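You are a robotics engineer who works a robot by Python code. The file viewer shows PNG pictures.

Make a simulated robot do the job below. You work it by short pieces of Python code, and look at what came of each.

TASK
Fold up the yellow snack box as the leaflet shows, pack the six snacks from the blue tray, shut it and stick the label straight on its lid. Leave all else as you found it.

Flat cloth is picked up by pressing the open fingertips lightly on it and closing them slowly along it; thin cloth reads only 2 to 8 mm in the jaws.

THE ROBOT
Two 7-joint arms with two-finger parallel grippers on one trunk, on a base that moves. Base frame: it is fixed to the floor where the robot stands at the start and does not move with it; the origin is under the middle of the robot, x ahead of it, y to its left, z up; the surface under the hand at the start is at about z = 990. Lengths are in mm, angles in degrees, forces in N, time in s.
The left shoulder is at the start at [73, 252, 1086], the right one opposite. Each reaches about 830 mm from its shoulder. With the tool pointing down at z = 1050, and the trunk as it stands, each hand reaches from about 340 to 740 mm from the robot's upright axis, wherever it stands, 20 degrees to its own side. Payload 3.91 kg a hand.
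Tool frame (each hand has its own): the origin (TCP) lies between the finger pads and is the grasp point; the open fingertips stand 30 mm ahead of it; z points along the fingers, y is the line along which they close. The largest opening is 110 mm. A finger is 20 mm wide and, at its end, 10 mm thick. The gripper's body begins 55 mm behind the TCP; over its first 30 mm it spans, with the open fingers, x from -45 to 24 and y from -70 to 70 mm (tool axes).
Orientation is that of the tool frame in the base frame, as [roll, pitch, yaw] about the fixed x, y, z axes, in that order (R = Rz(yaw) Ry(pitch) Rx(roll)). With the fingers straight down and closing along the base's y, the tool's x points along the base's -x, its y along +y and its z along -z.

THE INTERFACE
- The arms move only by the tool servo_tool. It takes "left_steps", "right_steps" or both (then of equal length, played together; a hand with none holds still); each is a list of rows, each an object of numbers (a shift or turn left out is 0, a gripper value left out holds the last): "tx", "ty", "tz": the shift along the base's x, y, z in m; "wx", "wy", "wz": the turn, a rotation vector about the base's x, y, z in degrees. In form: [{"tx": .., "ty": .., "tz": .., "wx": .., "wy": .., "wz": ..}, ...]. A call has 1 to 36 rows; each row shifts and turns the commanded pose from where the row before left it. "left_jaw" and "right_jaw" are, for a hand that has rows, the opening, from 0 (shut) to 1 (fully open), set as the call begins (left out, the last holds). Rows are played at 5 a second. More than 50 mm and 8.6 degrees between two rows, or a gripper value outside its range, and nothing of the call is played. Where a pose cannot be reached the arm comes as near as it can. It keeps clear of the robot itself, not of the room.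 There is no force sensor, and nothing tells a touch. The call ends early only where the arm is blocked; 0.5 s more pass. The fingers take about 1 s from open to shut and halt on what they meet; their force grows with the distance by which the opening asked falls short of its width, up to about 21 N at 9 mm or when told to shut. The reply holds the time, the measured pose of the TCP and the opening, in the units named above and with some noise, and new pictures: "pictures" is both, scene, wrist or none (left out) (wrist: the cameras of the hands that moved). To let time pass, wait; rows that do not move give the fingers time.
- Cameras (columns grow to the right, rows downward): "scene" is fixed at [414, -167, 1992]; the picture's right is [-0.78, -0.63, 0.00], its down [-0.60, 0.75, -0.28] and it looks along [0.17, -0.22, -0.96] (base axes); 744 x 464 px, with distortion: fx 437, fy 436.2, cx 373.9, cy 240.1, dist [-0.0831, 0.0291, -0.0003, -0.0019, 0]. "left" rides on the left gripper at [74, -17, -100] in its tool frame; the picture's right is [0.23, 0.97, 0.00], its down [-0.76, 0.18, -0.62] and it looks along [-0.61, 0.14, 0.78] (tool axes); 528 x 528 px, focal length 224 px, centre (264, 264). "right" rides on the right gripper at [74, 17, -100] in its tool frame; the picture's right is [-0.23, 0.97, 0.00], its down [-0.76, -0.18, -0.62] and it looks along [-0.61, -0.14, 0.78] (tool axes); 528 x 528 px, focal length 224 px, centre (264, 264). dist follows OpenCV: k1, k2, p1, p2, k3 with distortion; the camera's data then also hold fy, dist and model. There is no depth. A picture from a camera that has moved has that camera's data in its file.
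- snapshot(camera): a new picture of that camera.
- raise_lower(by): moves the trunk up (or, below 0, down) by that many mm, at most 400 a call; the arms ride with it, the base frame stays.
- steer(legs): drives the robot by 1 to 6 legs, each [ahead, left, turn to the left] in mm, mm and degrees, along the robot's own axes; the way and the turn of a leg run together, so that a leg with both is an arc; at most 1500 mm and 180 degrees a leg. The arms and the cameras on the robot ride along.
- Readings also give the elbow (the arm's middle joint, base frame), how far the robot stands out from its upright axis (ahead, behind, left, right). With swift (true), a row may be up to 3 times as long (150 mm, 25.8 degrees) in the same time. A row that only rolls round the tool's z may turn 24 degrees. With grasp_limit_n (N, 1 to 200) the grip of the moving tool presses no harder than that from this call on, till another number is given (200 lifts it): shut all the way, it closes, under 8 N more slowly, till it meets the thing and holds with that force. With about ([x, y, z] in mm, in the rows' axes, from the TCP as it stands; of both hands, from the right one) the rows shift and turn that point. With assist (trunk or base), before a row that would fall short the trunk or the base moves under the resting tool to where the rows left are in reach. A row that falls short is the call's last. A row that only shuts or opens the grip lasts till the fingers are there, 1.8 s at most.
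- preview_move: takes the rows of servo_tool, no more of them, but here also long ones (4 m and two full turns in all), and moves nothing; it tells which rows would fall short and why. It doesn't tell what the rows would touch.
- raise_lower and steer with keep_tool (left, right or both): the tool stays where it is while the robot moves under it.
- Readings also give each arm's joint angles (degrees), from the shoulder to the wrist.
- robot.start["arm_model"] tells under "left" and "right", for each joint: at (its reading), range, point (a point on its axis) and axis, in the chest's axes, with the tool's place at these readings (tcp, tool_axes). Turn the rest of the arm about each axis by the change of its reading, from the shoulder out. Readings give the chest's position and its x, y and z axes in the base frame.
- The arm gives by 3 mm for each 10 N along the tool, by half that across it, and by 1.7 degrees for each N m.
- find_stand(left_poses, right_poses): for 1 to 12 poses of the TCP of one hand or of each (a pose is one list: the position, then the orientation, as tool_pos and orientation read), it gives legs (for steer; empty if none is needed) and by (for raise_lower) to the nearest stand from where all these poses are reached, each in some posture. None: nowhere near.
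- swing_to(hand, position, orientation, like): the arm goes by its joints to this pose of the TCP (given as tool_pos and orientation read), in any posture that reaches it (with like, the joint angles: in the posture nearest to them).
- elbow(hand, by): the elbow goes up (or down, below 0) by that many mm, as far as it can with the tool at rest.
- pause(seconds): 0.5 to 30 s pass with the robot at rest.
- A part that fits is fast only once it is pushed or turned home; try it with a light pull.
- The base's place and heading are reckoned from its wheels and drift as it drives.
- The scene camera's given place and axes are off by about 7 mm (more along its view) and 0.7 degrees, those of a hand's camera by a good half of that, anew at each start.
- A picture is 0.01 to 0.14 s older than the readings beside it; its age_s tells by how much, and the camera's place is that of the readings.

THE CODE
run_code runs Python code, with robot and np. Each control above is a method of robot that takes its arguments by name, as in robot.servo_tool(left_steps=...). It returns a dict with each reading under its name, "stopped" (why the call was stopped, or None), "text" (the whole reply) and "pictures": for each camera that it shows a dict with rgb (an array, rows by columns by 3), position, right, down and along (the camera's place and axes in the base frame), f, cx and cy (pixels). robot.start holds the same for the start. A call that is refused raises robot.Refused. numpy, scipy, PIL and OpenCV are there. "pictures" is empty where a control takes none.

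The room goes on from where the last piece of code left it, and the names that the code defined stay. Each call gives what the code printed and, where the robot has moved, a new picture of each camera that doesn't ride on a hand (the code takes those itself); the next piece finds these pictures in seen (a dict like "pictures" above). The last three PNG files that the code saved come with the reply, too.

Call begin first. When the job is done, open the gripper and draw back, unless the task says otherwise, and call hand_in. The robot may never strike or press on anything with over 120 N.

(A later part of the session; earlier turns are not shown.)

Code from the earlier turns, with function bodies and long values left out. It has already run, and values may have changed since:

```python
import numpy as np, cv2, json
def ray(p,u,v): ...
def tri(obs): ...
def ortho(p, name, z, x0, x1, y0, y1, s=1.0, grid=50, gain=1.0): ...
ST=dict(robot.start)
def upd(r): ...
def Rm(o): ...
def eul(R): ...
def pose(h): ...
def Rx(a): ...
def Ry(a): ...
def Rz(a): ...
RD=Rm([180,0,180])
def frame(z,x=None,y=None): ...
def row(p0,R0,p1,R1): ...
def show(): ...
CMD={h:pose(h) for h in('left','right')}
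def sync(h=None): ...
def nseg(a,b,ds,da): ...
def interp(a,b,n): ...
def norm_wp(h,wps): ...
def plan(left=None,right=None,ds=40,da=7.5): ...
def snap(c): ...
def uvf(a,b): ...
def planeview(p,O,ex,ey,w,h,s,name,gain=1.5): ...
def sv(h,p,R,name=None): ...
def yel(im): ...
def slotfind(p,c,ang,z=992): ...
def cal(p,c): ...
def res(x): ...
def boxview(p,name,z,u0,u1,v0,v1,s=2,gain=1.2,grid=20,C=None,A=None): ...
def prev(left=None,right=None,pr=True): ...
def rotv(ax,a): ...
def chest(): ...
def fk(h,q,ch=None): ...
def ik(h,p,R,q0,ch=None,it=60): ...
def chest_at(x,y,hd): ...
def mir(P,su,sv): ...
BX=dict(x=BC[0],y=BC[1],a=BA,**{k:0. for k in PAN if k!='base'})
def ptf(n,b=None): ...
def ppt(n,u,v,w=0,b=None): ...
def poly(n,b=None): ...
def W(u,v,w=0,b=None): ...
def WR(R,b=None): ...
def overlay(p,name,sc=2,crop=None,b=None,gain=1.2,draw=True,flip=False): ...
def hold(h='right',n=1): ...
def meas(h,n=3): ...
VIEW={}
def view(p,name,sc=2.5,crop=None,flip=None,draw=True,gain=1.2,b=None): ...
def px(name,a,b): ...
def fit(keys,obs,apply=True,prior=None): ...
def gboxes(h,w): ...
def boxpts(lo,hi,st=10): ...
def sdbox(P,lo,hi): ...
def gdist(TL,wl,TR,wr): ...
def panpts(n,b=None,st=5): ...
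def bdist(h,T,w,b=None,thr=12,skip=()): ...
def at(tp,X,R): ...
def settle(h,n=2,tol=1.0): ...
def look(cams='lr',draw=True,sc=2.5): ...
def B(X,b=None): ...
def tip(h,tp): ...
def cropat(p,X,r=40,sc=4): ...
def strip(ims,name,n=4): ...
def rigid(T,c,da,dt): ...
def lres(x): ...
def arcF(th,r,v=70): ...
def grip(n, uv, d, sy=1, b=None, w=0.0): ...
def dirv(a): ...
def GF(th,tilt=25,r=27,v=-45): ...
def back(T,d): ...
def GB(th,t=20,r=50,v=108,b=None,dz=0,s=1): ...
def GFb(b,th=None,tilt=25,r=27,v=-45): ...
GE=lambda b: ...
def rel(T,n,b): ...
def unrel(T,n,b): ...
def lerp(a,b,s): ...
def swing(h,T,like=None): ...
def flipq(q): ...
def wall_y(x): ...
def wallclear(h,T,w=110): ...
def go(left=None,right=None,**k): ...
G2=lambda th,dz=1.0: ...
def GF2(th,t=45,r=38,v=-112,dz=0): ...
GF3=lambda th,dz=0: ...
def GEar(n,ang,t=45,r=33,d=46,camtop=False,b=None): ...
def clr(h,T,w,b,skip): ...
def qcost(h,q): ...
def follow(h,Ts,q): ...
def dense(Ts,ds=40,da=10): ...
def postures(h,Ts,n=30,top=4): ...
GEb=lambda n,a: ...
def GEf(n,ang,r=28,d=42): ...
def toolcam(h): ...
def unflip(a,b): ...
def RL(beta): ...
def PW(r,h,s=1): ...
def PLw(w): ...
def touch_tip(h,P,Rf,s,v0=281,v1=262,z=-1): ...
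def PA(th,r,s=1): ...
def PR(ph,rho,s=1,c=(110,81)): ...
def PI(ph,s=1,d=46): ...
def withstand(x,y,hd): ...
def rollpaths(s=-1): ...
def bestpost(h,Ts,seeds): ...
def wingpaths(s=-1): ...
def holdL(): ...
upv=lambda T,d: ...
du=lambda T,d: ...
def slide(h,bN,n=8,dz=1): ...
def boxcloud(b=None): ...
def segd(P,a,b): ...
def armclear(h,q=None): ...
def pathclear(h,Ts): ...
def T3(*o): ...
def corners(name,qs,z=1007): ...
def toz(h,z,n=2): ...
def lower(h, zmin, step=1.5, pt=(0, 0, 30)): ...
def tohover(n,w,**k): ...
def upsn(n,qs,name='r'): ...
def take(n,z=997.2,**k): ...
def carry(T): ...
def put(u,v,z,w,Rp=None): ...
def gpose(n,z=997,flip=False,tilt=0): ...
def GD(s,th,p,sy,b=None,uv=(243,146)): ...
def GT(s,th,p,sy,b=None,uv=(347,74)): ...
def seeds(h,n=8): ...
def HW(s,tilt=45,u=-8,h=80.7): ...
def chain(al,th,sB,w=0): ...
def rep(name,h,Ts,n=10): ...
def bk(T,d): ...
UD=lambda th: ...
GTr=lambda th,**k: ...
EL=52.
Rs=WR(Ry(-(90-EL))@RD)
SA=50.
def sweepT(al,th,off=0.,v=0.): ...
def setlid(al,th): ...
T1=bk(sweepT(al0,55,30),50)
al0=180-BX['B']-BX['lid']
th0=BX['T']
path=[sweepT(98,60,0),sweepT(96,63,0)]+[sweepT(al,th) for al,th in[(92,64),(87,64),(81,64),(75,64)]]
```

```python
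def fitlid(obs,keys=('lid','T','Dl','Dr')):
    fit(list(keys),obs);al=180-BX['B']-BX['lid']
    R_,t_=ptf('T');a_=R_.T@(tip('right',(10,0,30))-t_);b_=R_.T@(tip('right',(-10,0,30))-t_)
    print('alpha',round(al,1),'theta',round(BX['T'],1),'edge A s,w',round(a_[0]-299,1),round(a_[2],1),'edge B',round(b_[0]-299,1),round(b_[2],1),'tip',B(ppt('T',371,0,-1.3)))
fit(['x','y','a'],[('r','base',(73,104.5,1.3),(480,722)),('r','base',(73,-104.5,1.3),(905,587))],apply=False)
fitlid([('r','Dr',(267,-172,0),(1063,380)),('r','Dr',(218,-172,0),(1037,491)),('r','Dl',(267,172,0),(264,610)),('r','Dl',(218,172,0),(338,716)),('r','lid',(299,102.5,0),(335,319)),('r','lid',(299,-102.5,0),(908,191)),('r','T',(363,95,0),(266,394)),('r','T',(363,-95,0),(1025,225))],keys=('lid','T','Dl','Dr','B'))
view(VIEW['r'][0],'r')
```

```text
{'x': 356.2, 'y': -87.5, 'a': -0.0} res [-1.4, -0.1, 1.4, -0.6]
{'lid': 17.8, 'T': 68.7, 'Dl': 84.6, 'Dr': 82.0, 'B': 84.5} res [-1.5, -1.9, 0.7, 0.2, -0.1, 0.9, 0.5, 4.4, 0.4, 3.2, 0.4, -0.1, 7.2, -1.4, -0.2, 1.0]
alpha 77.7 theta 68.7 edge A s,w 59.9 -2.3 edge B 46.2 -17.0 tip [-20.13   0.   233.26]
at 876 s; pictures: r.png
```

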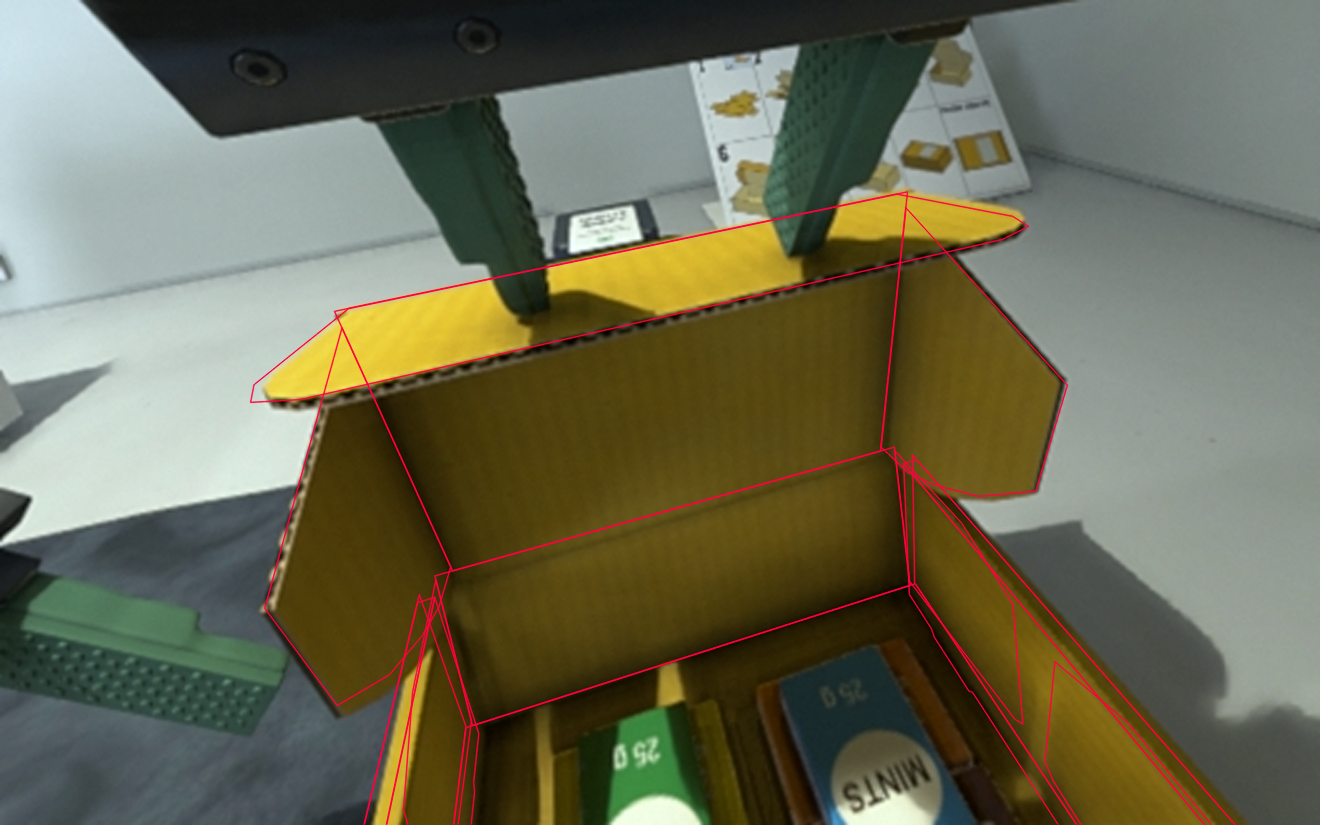

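```python
SA=60.
Tn=sweepT(77.7,68.7);print(Tn[0]-CMD['right'][0],Tn[0]-pose('right')[0])
off=CMD['right'][0]-Tn[0]
path=[sweepT(al,th) for al,th in[(73,68),(68,68),(63,68),(59,68)]]
go(right=[(T[0]+off,T[1]) for T in path],ds=6);setlid(59,68)
look('rl')
```

```text
[-0.06  0.    1.22] [-0.15  0.7  -0.84]
right [ 293.8  -87.8 1215.8] err [ 1.  -0.3  1.5] 0.3 w 60.1 q [119, 17, -89, 120, 74, -95, 102]
at 879 s; pictures: scene, r.png, l.png
```

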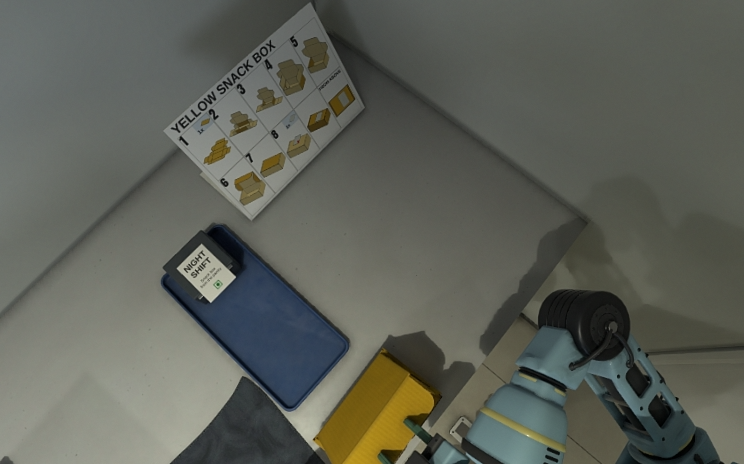

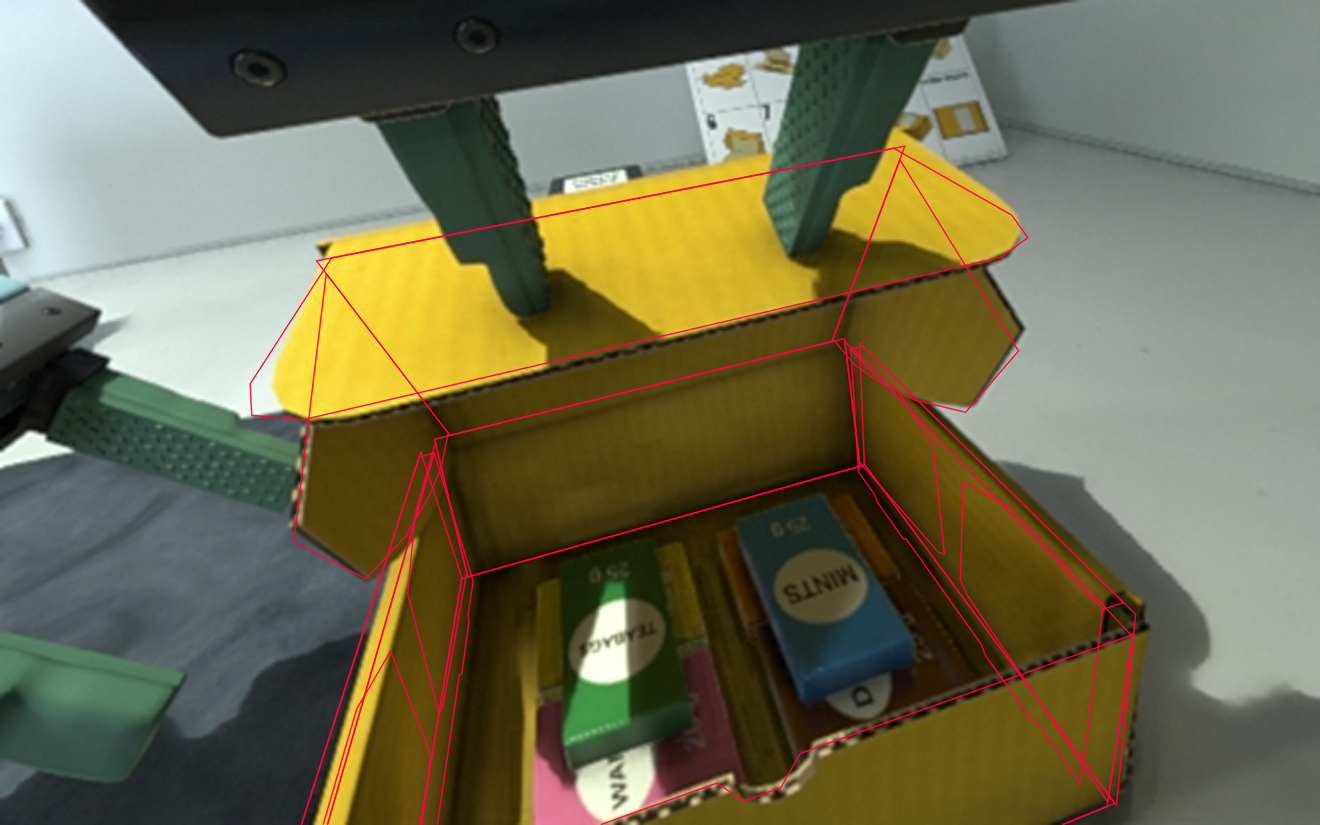

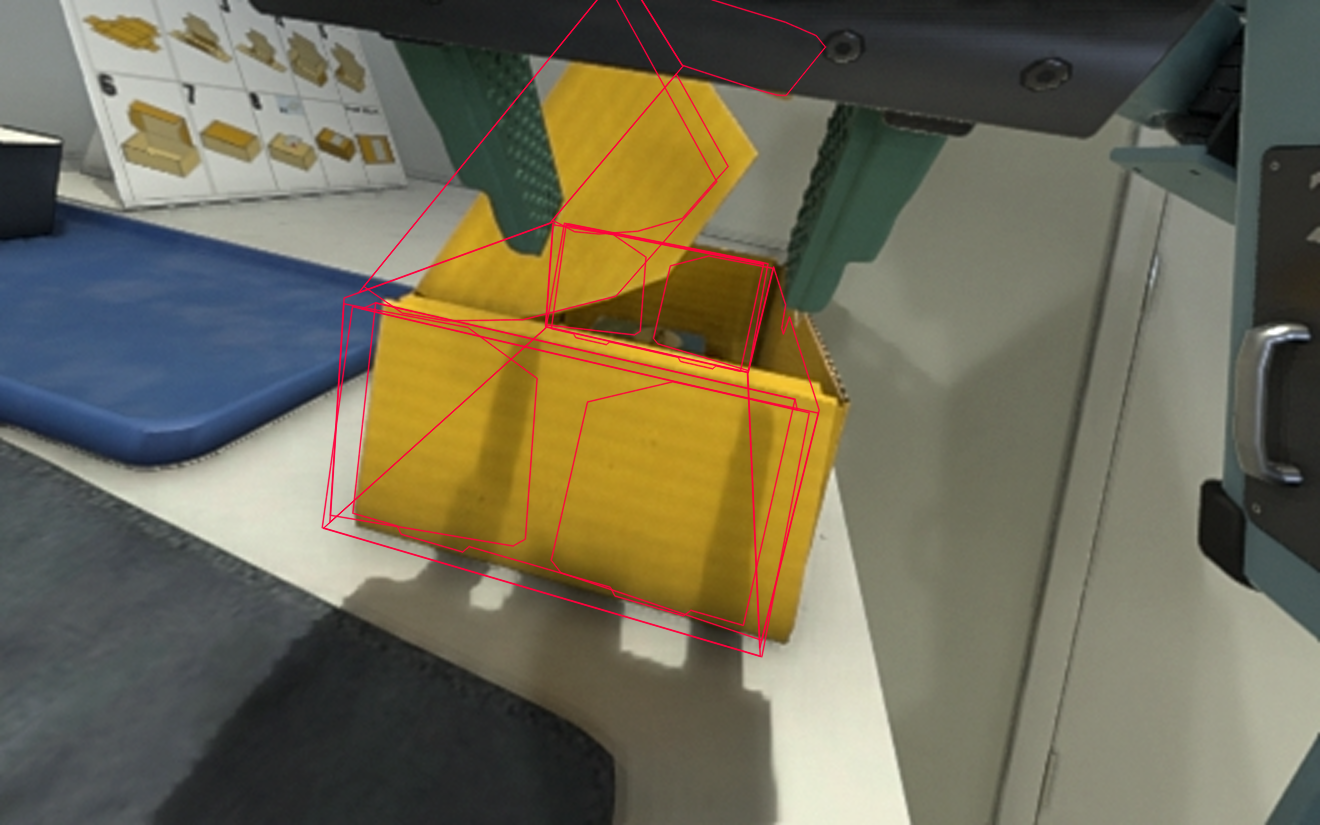

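```python
path=[sweepT(al,th) for al,th in[(55,69),(51,70),(47,71),(44,72)]]
go(right=[(T[0]+off,T[1]) for T in path],ds=6);setlid(44,72)
look('rl',draw=False)
```

```text
right [ 269.2  -87.9 1173. ] err [ 0.4 -0.4  1.4] 0.3 w 59.8 q [115, 16, -92, 125, 69, -96, 109]
at 881 s; pictures: scene, r.png, l.png
```

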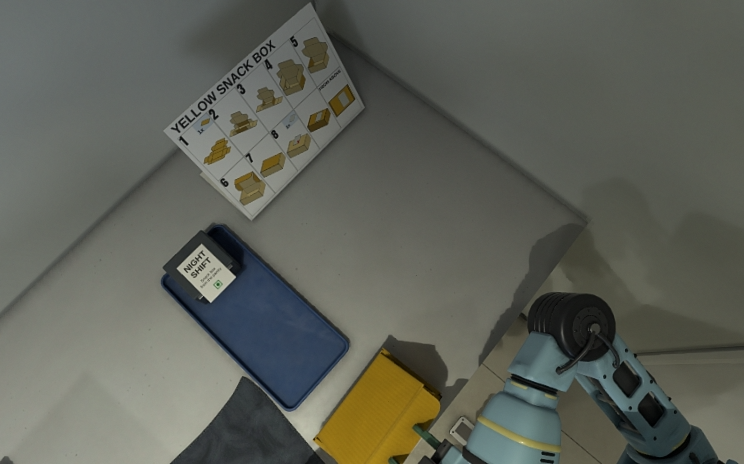

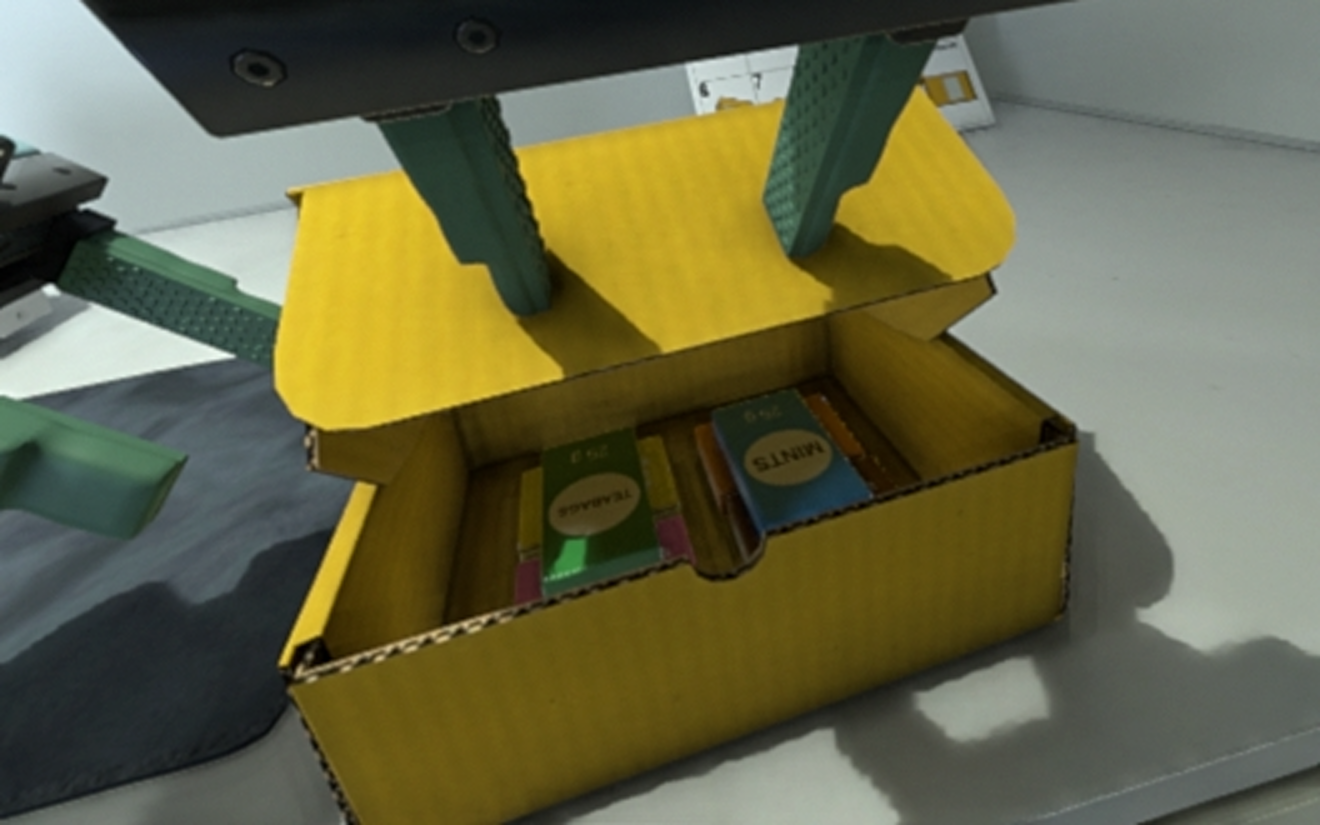

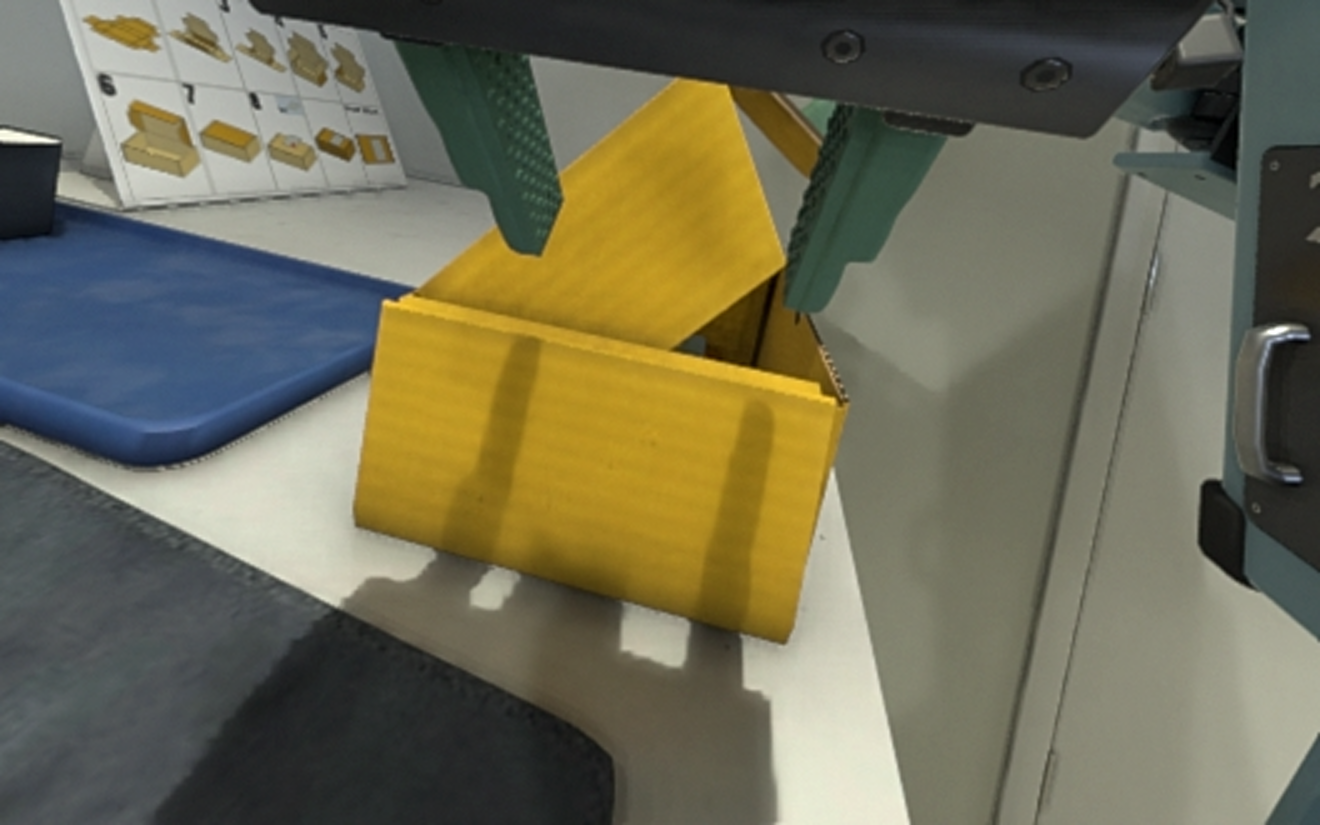

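```python
BX.update(B=92,Dl=88,Dr=88);setlid(45,72)
obsR=[('r','F',(-152,111,0),(291,680)),('r','F',(-152,-111,0),(1076,438)),('r','F',(-74.5,-111,-1.3),(1063,617)),('r','base',(73,104.5,1.3),(470,470)),('r','base',(73,-104.5,1.3),(831,375)),
 ('r','lid',(299,102.5,-1),(287,192)),('r','T',(371,98,-1.3),(262,458)),('r','T',(371,-98,-1.3),(1049,258)),('r','Dl',(267,172,0),(311,466)),('r','Dr',(267,-172,0),(995,292))]
fitlid(obsR,keys=('x','y','a','dz','F','lid','T'))
view(VIEW['r'][0],'r');bR=dict(BX)
obsL=[('l','Ol',(-74.5,113,-1.3),(787,642)),('l','Ol',(74.5,113,-1.3),(355,523)),('l','Ol',(-74.5,191,-1.3),(840,404)),('l','Ol',(74.5,191,-1.3),(384,303)),('l','F',(-152,111,0),(847,399)),('l','lid',(156,102.5,-1.3),(414,292)),('l','Dl',(267,172,-1.3),(786,262)),('l','lid',(270,102.5,-1.3),(640,112))]
fit(['x','y','dz','F','B','lid'],obsL[:-1]);print('alpha',180-BX['B']-BX['lid']);view(VIEW['l'][0],'l');bL=dict(BX);BX.update(bR)
```

```text
{'x': 354.8, 'y': -91.7, 'a': 1.0, 'dz': -0.5, 'F': 85.8, 'lid': 40.6, 'T': 88.1} res [0.2, -0.2, 0.2, 0.3, 2.6, -0.5, 0.5, 0.1, 1.2, 0.4, -0.6, 2.4, -0.4, 1.5, -0.4, -0.4, 0.3, -1.6, -1.0, -1.0]
alpha 47.4 theta 88.1 edge A s,w 58.3 -5.6 edge B 38.3 -4.7 tip [-82.5    0.   140.58]
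{'x': 348.8, 'y': -93.5, 'dz': 1.1, 'F': 86.8, 'B': 90.2, 'lid': 42.2} res [-0.9, 0.1, 0.2, 0.0, 1.5, 0.0, -0.5, -0.4, 0.2, -0.9, 0.2, 3.0, -0.4, 0.0]
alpha 47.647527478964314
at 881 s; pictures: r.png, l.png
```

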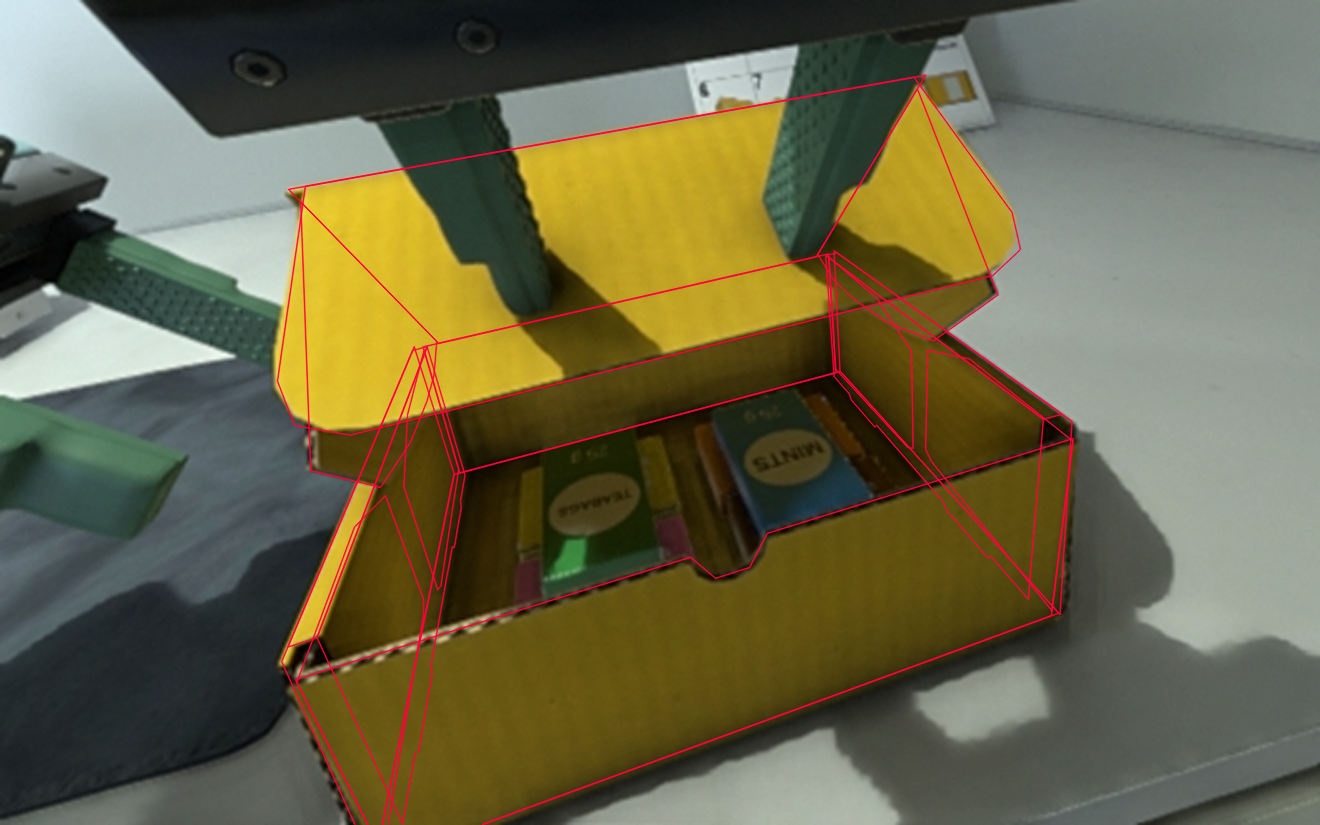

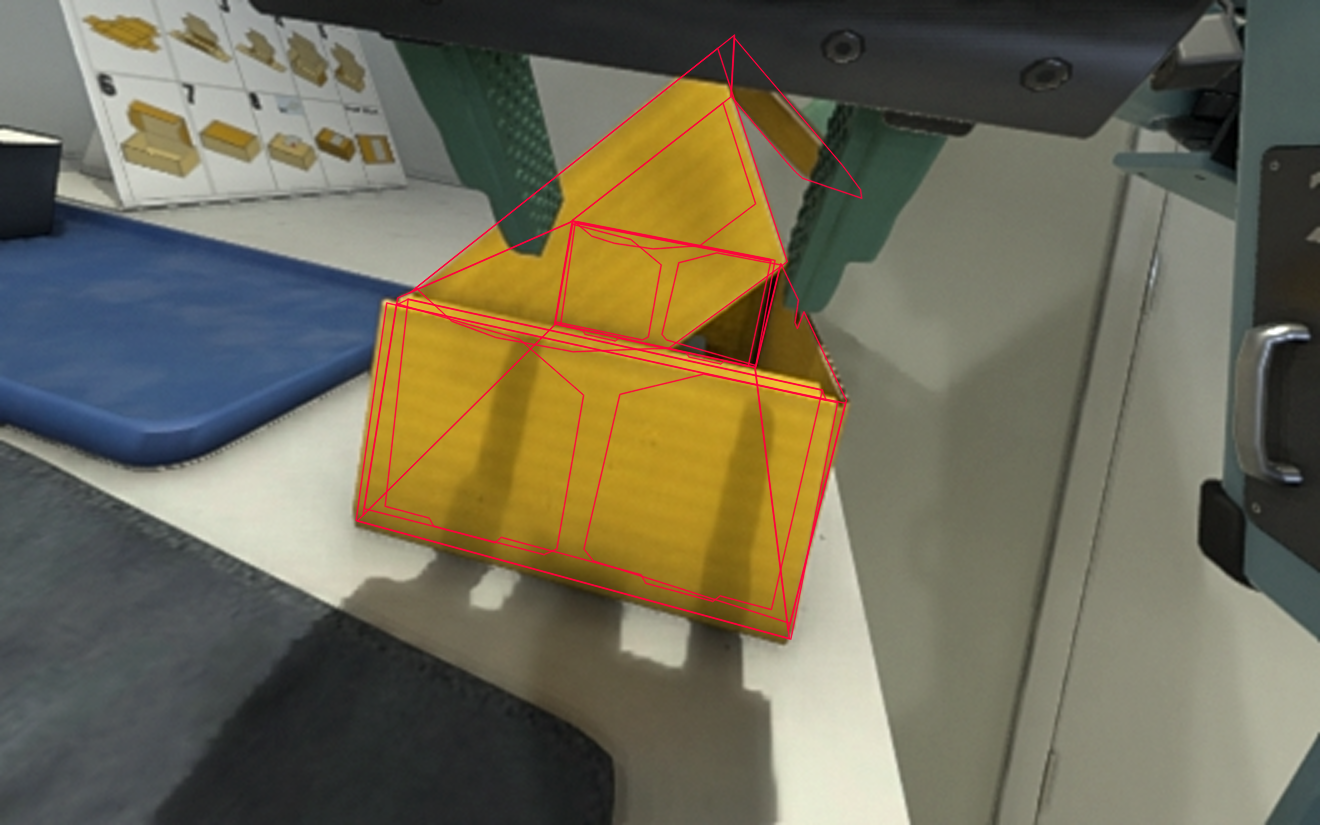

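```python
go(left=[(CMD['left'][0]+[-40,5,0],None)],lj=105,quiet=True)
SA=58.3
def sw2(al,th): 
    return at((-10,0,30),ppt('T',299+38.3,0,-4.7,dict(BX,lid=180-BX['B']-al,T=th)),Rs)
T0_=sw2(47.4,88.1);off=CMD['right'][0]-T0_[0];print(off)
def tipat(al,th): return B(ppt('T',371,0,-1.3,dict(BX,lid=180-BX['B']-al,T=th)))[[0,2]]
print('wall top inner',B(ppt('F',-152,30,1.3)),[(x,tipat(*x)) for x in[(43,94),(39,99),(36,103),(33,106),(30,108),(27,108),(24,107),(21,105)]])
def sweep(seq):
    go(right=[(sw2(*x)[0]+off,Rs) for x in seq],ds=4);setlid(*seq[-1])
    p=cal(snap('right'),'right');view(p,'r')
    p=cal(snap('left'),'left');view(p,'l',b=dict(bL,lid=180-bL['B']-seq[-1][0],T=seq[-1][1]))
sweep([(43,94),(39,99),(36,103)])
```

```text
[-0.46  5.22 -1.29]
wall top inner [-78.88  30.    77.88] [((43, 94), array([-81.34, 123.38])), ((39, 99), array([-78.83, 109.13])), ((36, 103), array([-75.69,  99.  ])), ((33, 106), array([-72.98,  89.99])), ((30, 108), array([-70.92,  81.79])), ((27, 108), array([-70.87,  74.32])), ((24, 107), array([-71.68,  67.03])), ((21, 105), array([-73.36,  59.8 ]))]
right [ 261.7  -88.  1139.7] err [-0.6 -0.4  1.8] 0.3 w 59.9 q [112, 15, -96, 127, 65, -95, 113]
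at 885 s; pictures: scene, r.png, l.png
```

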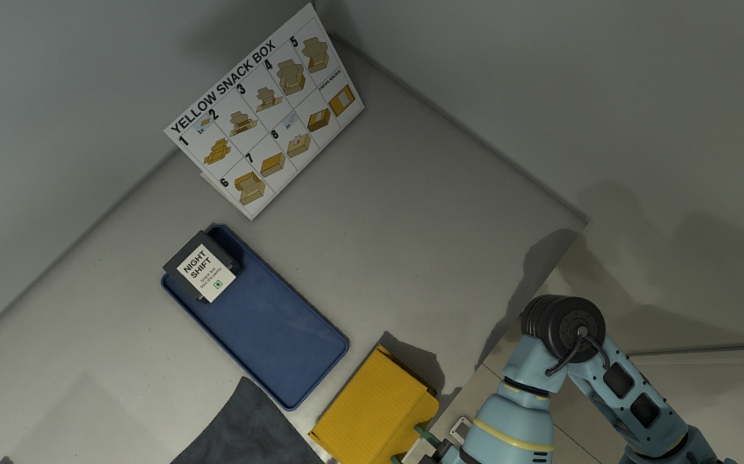

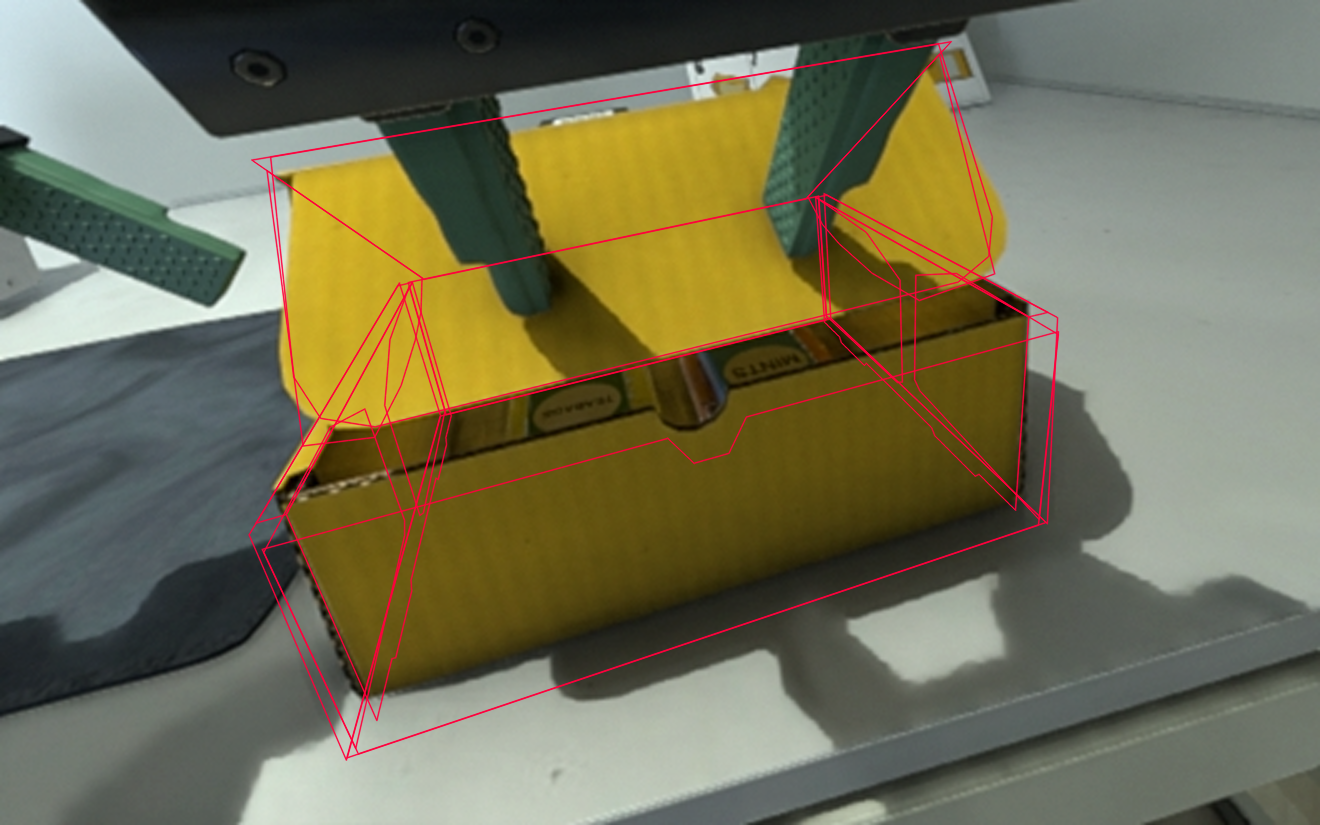

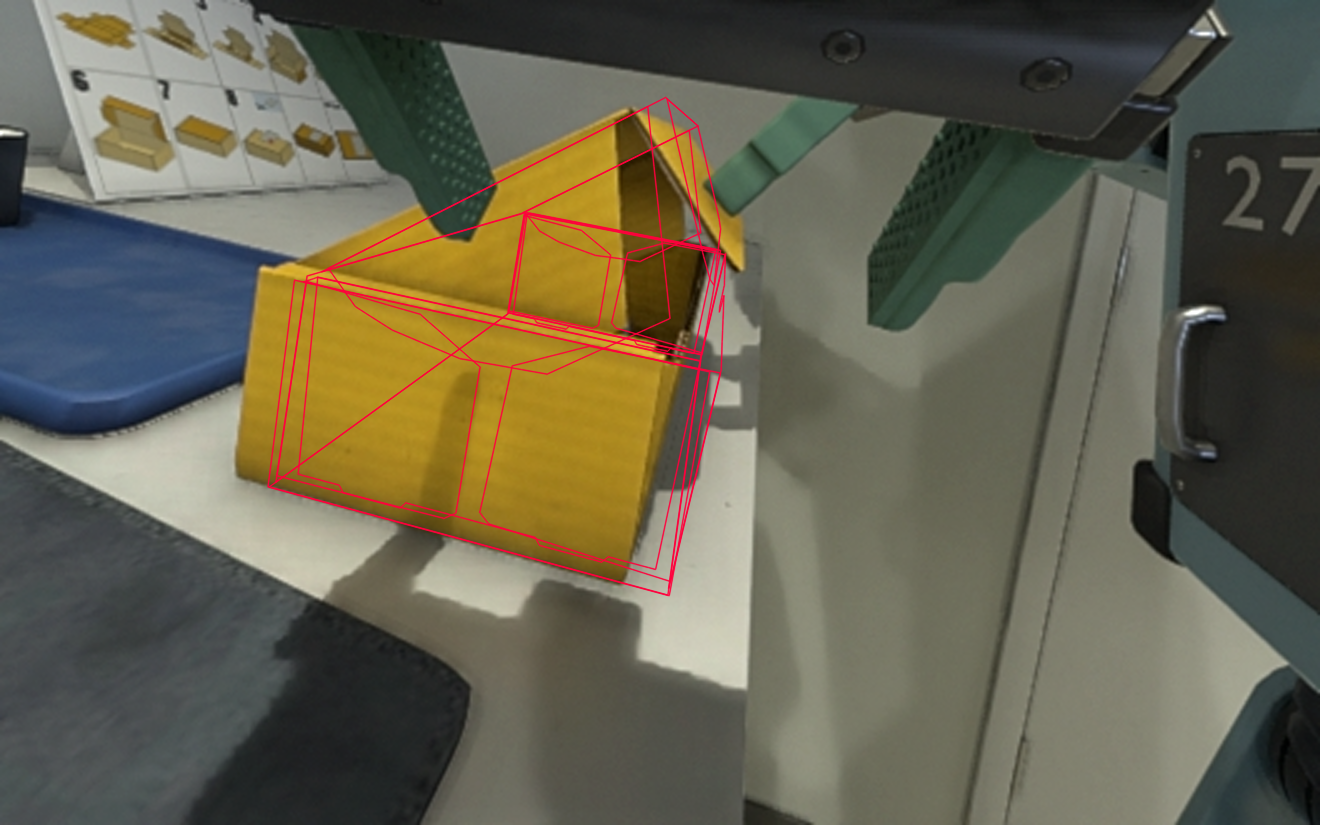

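```python
bR=dict(BX);BX.update(bL);setlid(33,80)
fit(['x','y','dz','B','lid','T'],[('l','Ol',(-74.5,113,-1.3),(626,583)),('l','Ol',(74.5,113,-1.3),(236,476)),('l','Ol',(-74.5,191,-1.3),(668,360)),('l','Ol',(74.5,191,-1.3),(260,268)),('l','lid',(156,102.5,-1.3),(296,261)),('l','lid',(299,102.5,-1.3),(634,107)),('l','T',(369,88,0),(742,272))])
bL=dict(BX);print(180-BX['B']-BX['lid'])
def tipverts(w=0): return np.array([(x,y,30) for x in(-10,10) for y in(-w/2-10,w/2+10)],float)
def BS(R,gap=0,v=0,h=52,w=0):
    V=tipverts(w);i=np.argmin((WR(np.eye(3)).T@R@V.T)[0]);return at(V[i],W(76+gap,v,h),R)
out=[];q0=np.array(ST['left_joint angles'],float)
for yaw in(-90,-120,-150,-180):
  for tl in(10,30,45):
    for rb in(5,20,35):
        R_=WR(Ry(rb)@Rx(-tl)@Rz(yaw)@RD);T=BS(R_)
        cl=min([x for x in bdist('left',T,0,thr=60) if x[1] not in('f+','f-')]+[(60,)])
        Q=follow('left',dense([CMD['left'],(T[0]+[20,130,30],R_),T],60,15),q0)
        if Q is not None and cl[0]>=3: out.append((round(min(qcost('left',q) for q in Q)),yaw,tl,rb,cl,np.round(Q[-1]).astype(int).tolist()))
for o in sorted(out,reverse=True)[:12]: print(o)
```

```text
{'x': 362.7, 'y': -94.5, 'dz': 1.6, 'B': 90.0, 'lid': 57.2, 'T': 80.6} res [-0.5, 0.1, 0.3, -0.1, 0.7, -0.2, -0.3, -1.2, 0.0, 2.0, -0.3, -0.0, 0.0, 0.1]
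32.8222831962959
(28, -180, 30, 5, (3, 'F-', 'B'), [95, 12, -88, 60, 111, -71, -134])
(27, -90, 45, 20, (4, 'F-', 'B'), [92, 11, -91, 47, 135, -73, -55])
(22, -90, 30, 20, (6, 'F-', 'B'), [96, 0, -96, 32, 130, -85, -55])
(22, -180, 10, 5, (3, 'F-', 'B'), [100, -1, -95, 47, 105, -84, -132])
(21, -120, 30, 20, (6, 'F-', 'B'), [95, 2, -93, 34, 127, -85, -85])
(20, -150, 30, 20, (7, 'F-', 'B'), [94, 0, -90, 31, 124, -87, -115])
(19, -180, 30, 20, (9, 'F-', 'B'), [94, 0, -86, 32, 120, -87, -143])
at 885 s; pictures: none, as the robot has not moved
```

```python
R_=WR(Ry(20)@Rx(-45)@Rz(-90)@RD);TB=BS(R_,h=55)
sh=lambda T,d:(T[0]+np.array(d,float),T[1])
path=[sh(CMD['left'],(60,45,10)),sh(TB,(22,150,35)),sh(TB,(20,60,10)),sh(TB,(12,0,0))]
cl=[min(bdist('left',T,0,thr=60)+[(60,)]) for T in dense([CMD['left']]+path,20,10)];print(cl)
if min(cl)[0]>=8 and prev(left=path):
    go(lj=0,quiet=True);hold('left',2)
    go(left=path,ds=30);settle('left')
look('l');show()
```

```text
[(40, 'f+', 'Dl'), (50, 'f+', 'Dl'), (60,), (60,), (60,), (60,), (60,), (60,), (59, 'f+', 'Ol'), (50, 'f+', 'Ol'), (44, 'f+', 'Ol'), (40, 'f-', 'Ol'), (41, 'f-', 'Ol'), (29, 'f-', 'Ol'), (23, 'f-', 'Ol'), (23, 'f-', 'B'), (23, 'f-', 'B'), (22, 'f-', 'B'), (19, 'f-', 'B'), (17, 'f-', 'B'), (15, 'f-', 'B'), (13, 'f-', 'B')]
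every row is in reach
left [ 468.9  -78.9 1067.1] err [-0.6 -0.2 -1.5] 0.6 w 0.0 q [92, 7, -91, 39, 135, -76, -57]
left settled err [1.22 0.1  1.94] 0.25
left [470.7, -78.6, 1070.5] [-152.5, 41.8, 110.1] w 0.0 q [92.3, 6.9, -90.0, 38.1, 135.6, -77.0, -57.8] elb [238.5, 188.4, 1219.9]
right [263.1, -87.9, 1140.3] [179.8, 37.9, 179.8] w 59.9 q [112.5, 14.9, -95.5, 127.1, 65.0, -94.9, 113.0] elb [227.3, -383.6, 1335.2]
base [-102.5, -73.0, 0.4] out [669.0, 280.0, 328.0, 375.0] chest [-113.1, -77.7, 1259.1] trunk [-510.0, 5.0] clock 890.8
at 891 s; pictures: scene, l.png
```

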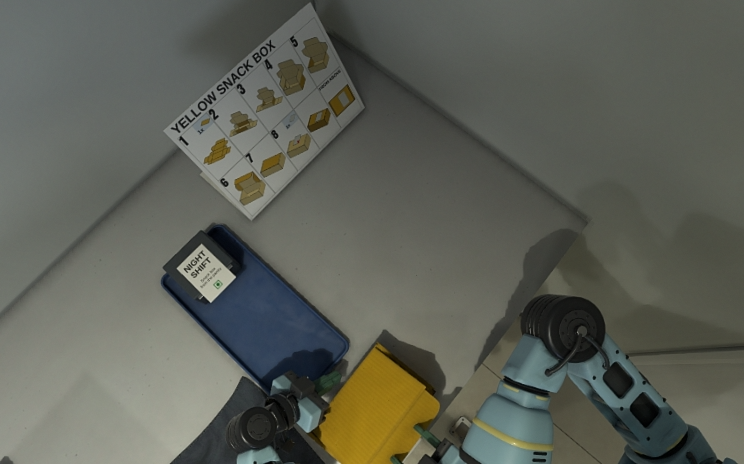

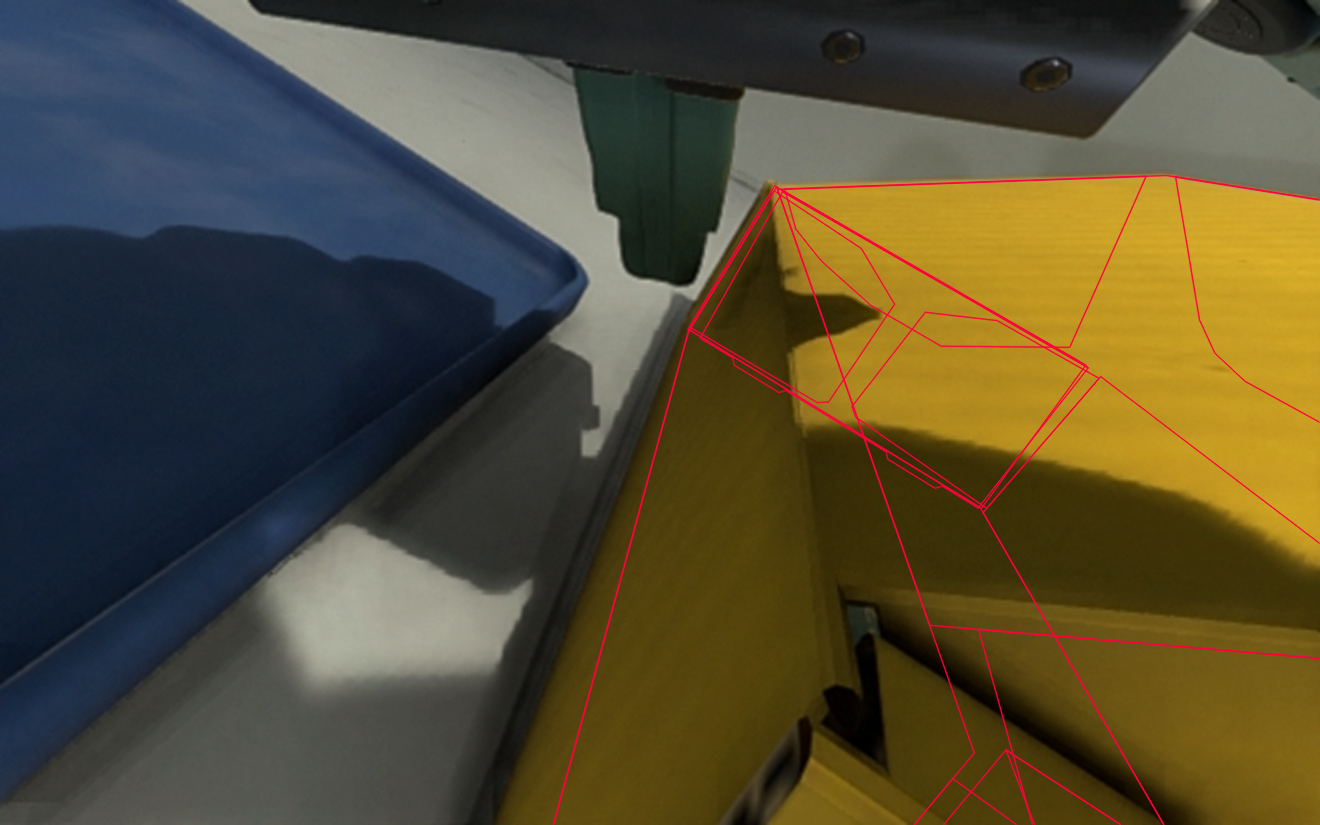

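```python
fit(['x','y','a','dz'],[('l','B',(153,-111,-1.3),(770,182)),('l','B',(74.5,-111,-1.3),(688,318)),('l','Ol',(74.5,191,0),(810,720)),('l','lid',(156,102.5,-1.3),(850,592)),('l','lid',(299,-102.5,-1.3),(1165,174))])
bL=dict(BX);TB=BS(R_,h=55+BX['dz']);print(TB[0]-CMD['left'][0],bdist('left',TB,0,thr=25))
view(VIEW['l'][0],'l')
```

```text
{'x': 367.1, 'y': -94.9, 'a': -1.1, 'dz': -0.1} res [-0.3, -1.9, 1.5, -4.5, -1.1, -0.5, 2.1, 27.2, 0.2, -0.4]
[-7.62 -3.2  -0.08] [(1, 'f-', 'B'), (3, 'F-', 'B'), (4, 'F-', 'lid'), (8, 'f-', 'lid'), (10, 'f+', 'B'), (16, 'F+', 'B'), (17, 'body', 'lid'), (18, 'F+', 'lid'), (18, 'f+', 'lid')]
at 891 s; pictures: l.png
```

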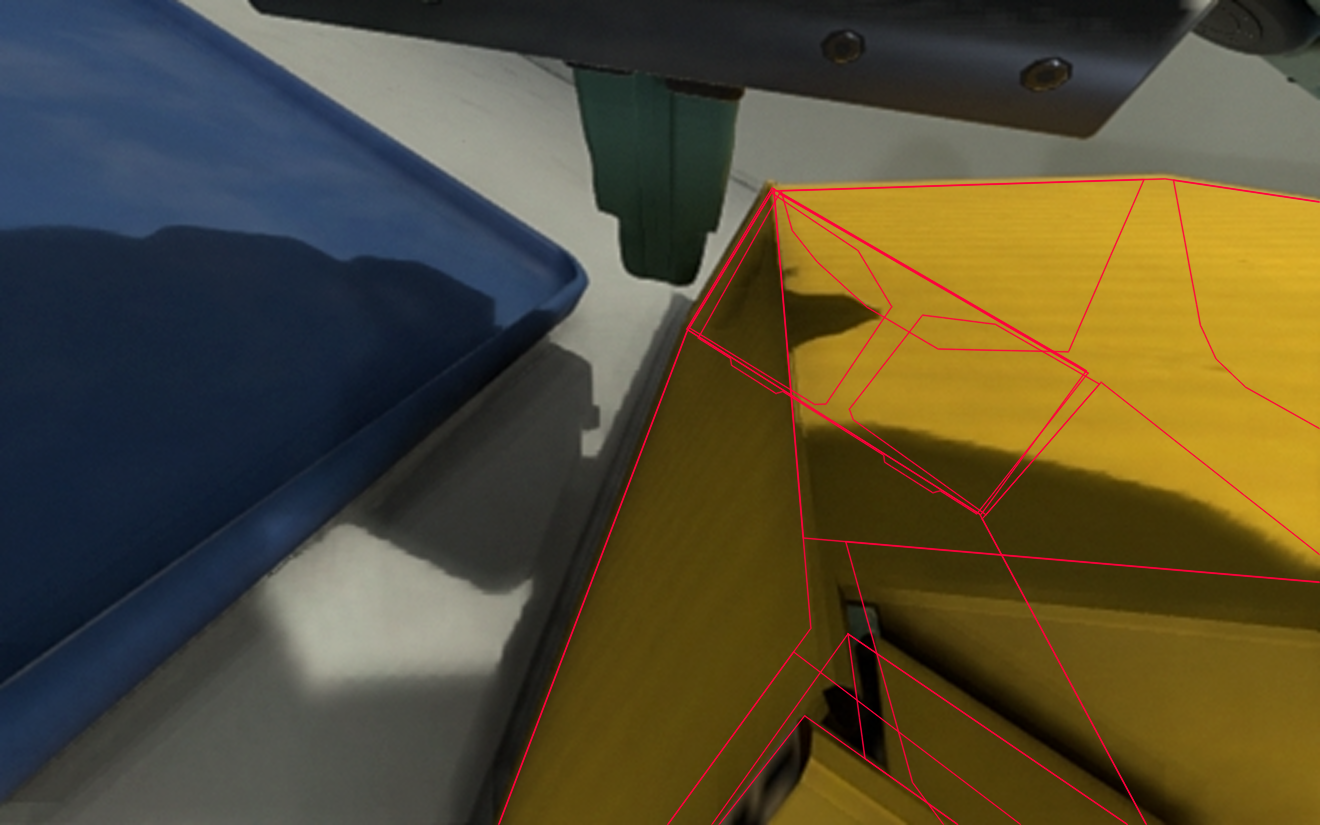

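```python
go(left=[TB],ds=4);go(left=[sh(TB,(-12,0,0))],ds=2)
BX.update(bR);setlid(35,100);BX.update(x=357)
look('r',draw=False);print(pose('right')[0]-CMD['right'][0])
```

```text
left [ 463.3  -81.7 1068.9] err [1.4 0.2 0.4] 0.2 w 0.0 q [93, 9, -93, 43, 138, -74, -56]
left [ 452.9  -81.4 1068.8] err [3.  0.5 0.3] 0.2 w 0.0 q [94, 12, -93, 49, 137, -72, -54]
[0.29 0.01 2.55]
at 893 s; pictures: scene, r.png
```

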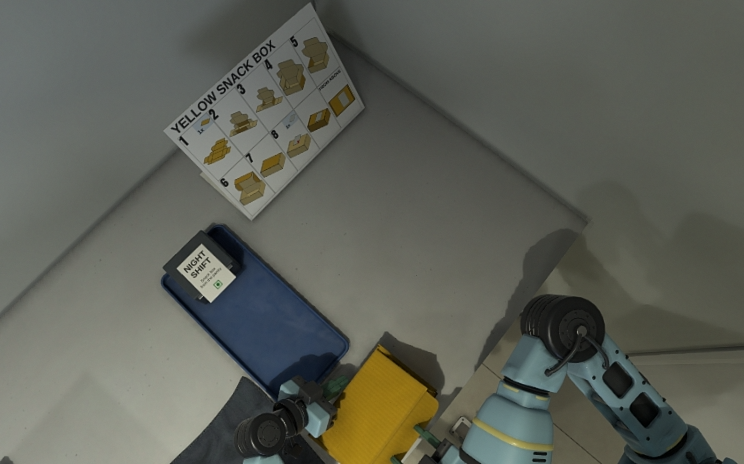

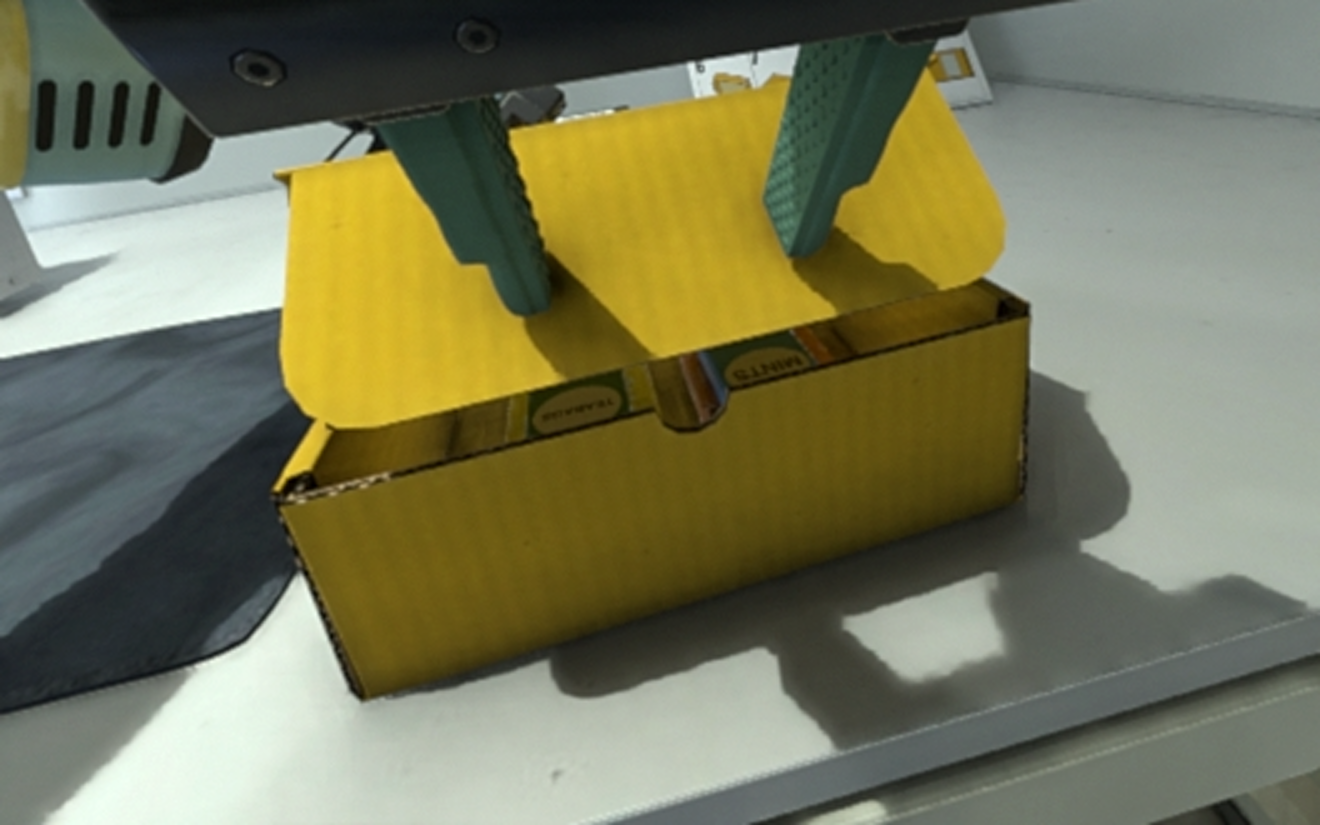

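```python
go(left=[sh(TB,(-24,0,0))],ds=2)
look('rl',draw=False);print(pose('right')[0]-CMD['right'][0])
```

```text
left [ 439.5  -81.2 1070.3] err [1.6 0.7 1.8] 0.2 w 0.0 q [94, 14, -93, 55, 136, -69, -52]
[ 1.69 -0.59  1.45]
at 895 s; pictures: scene, r.png, l.png
```

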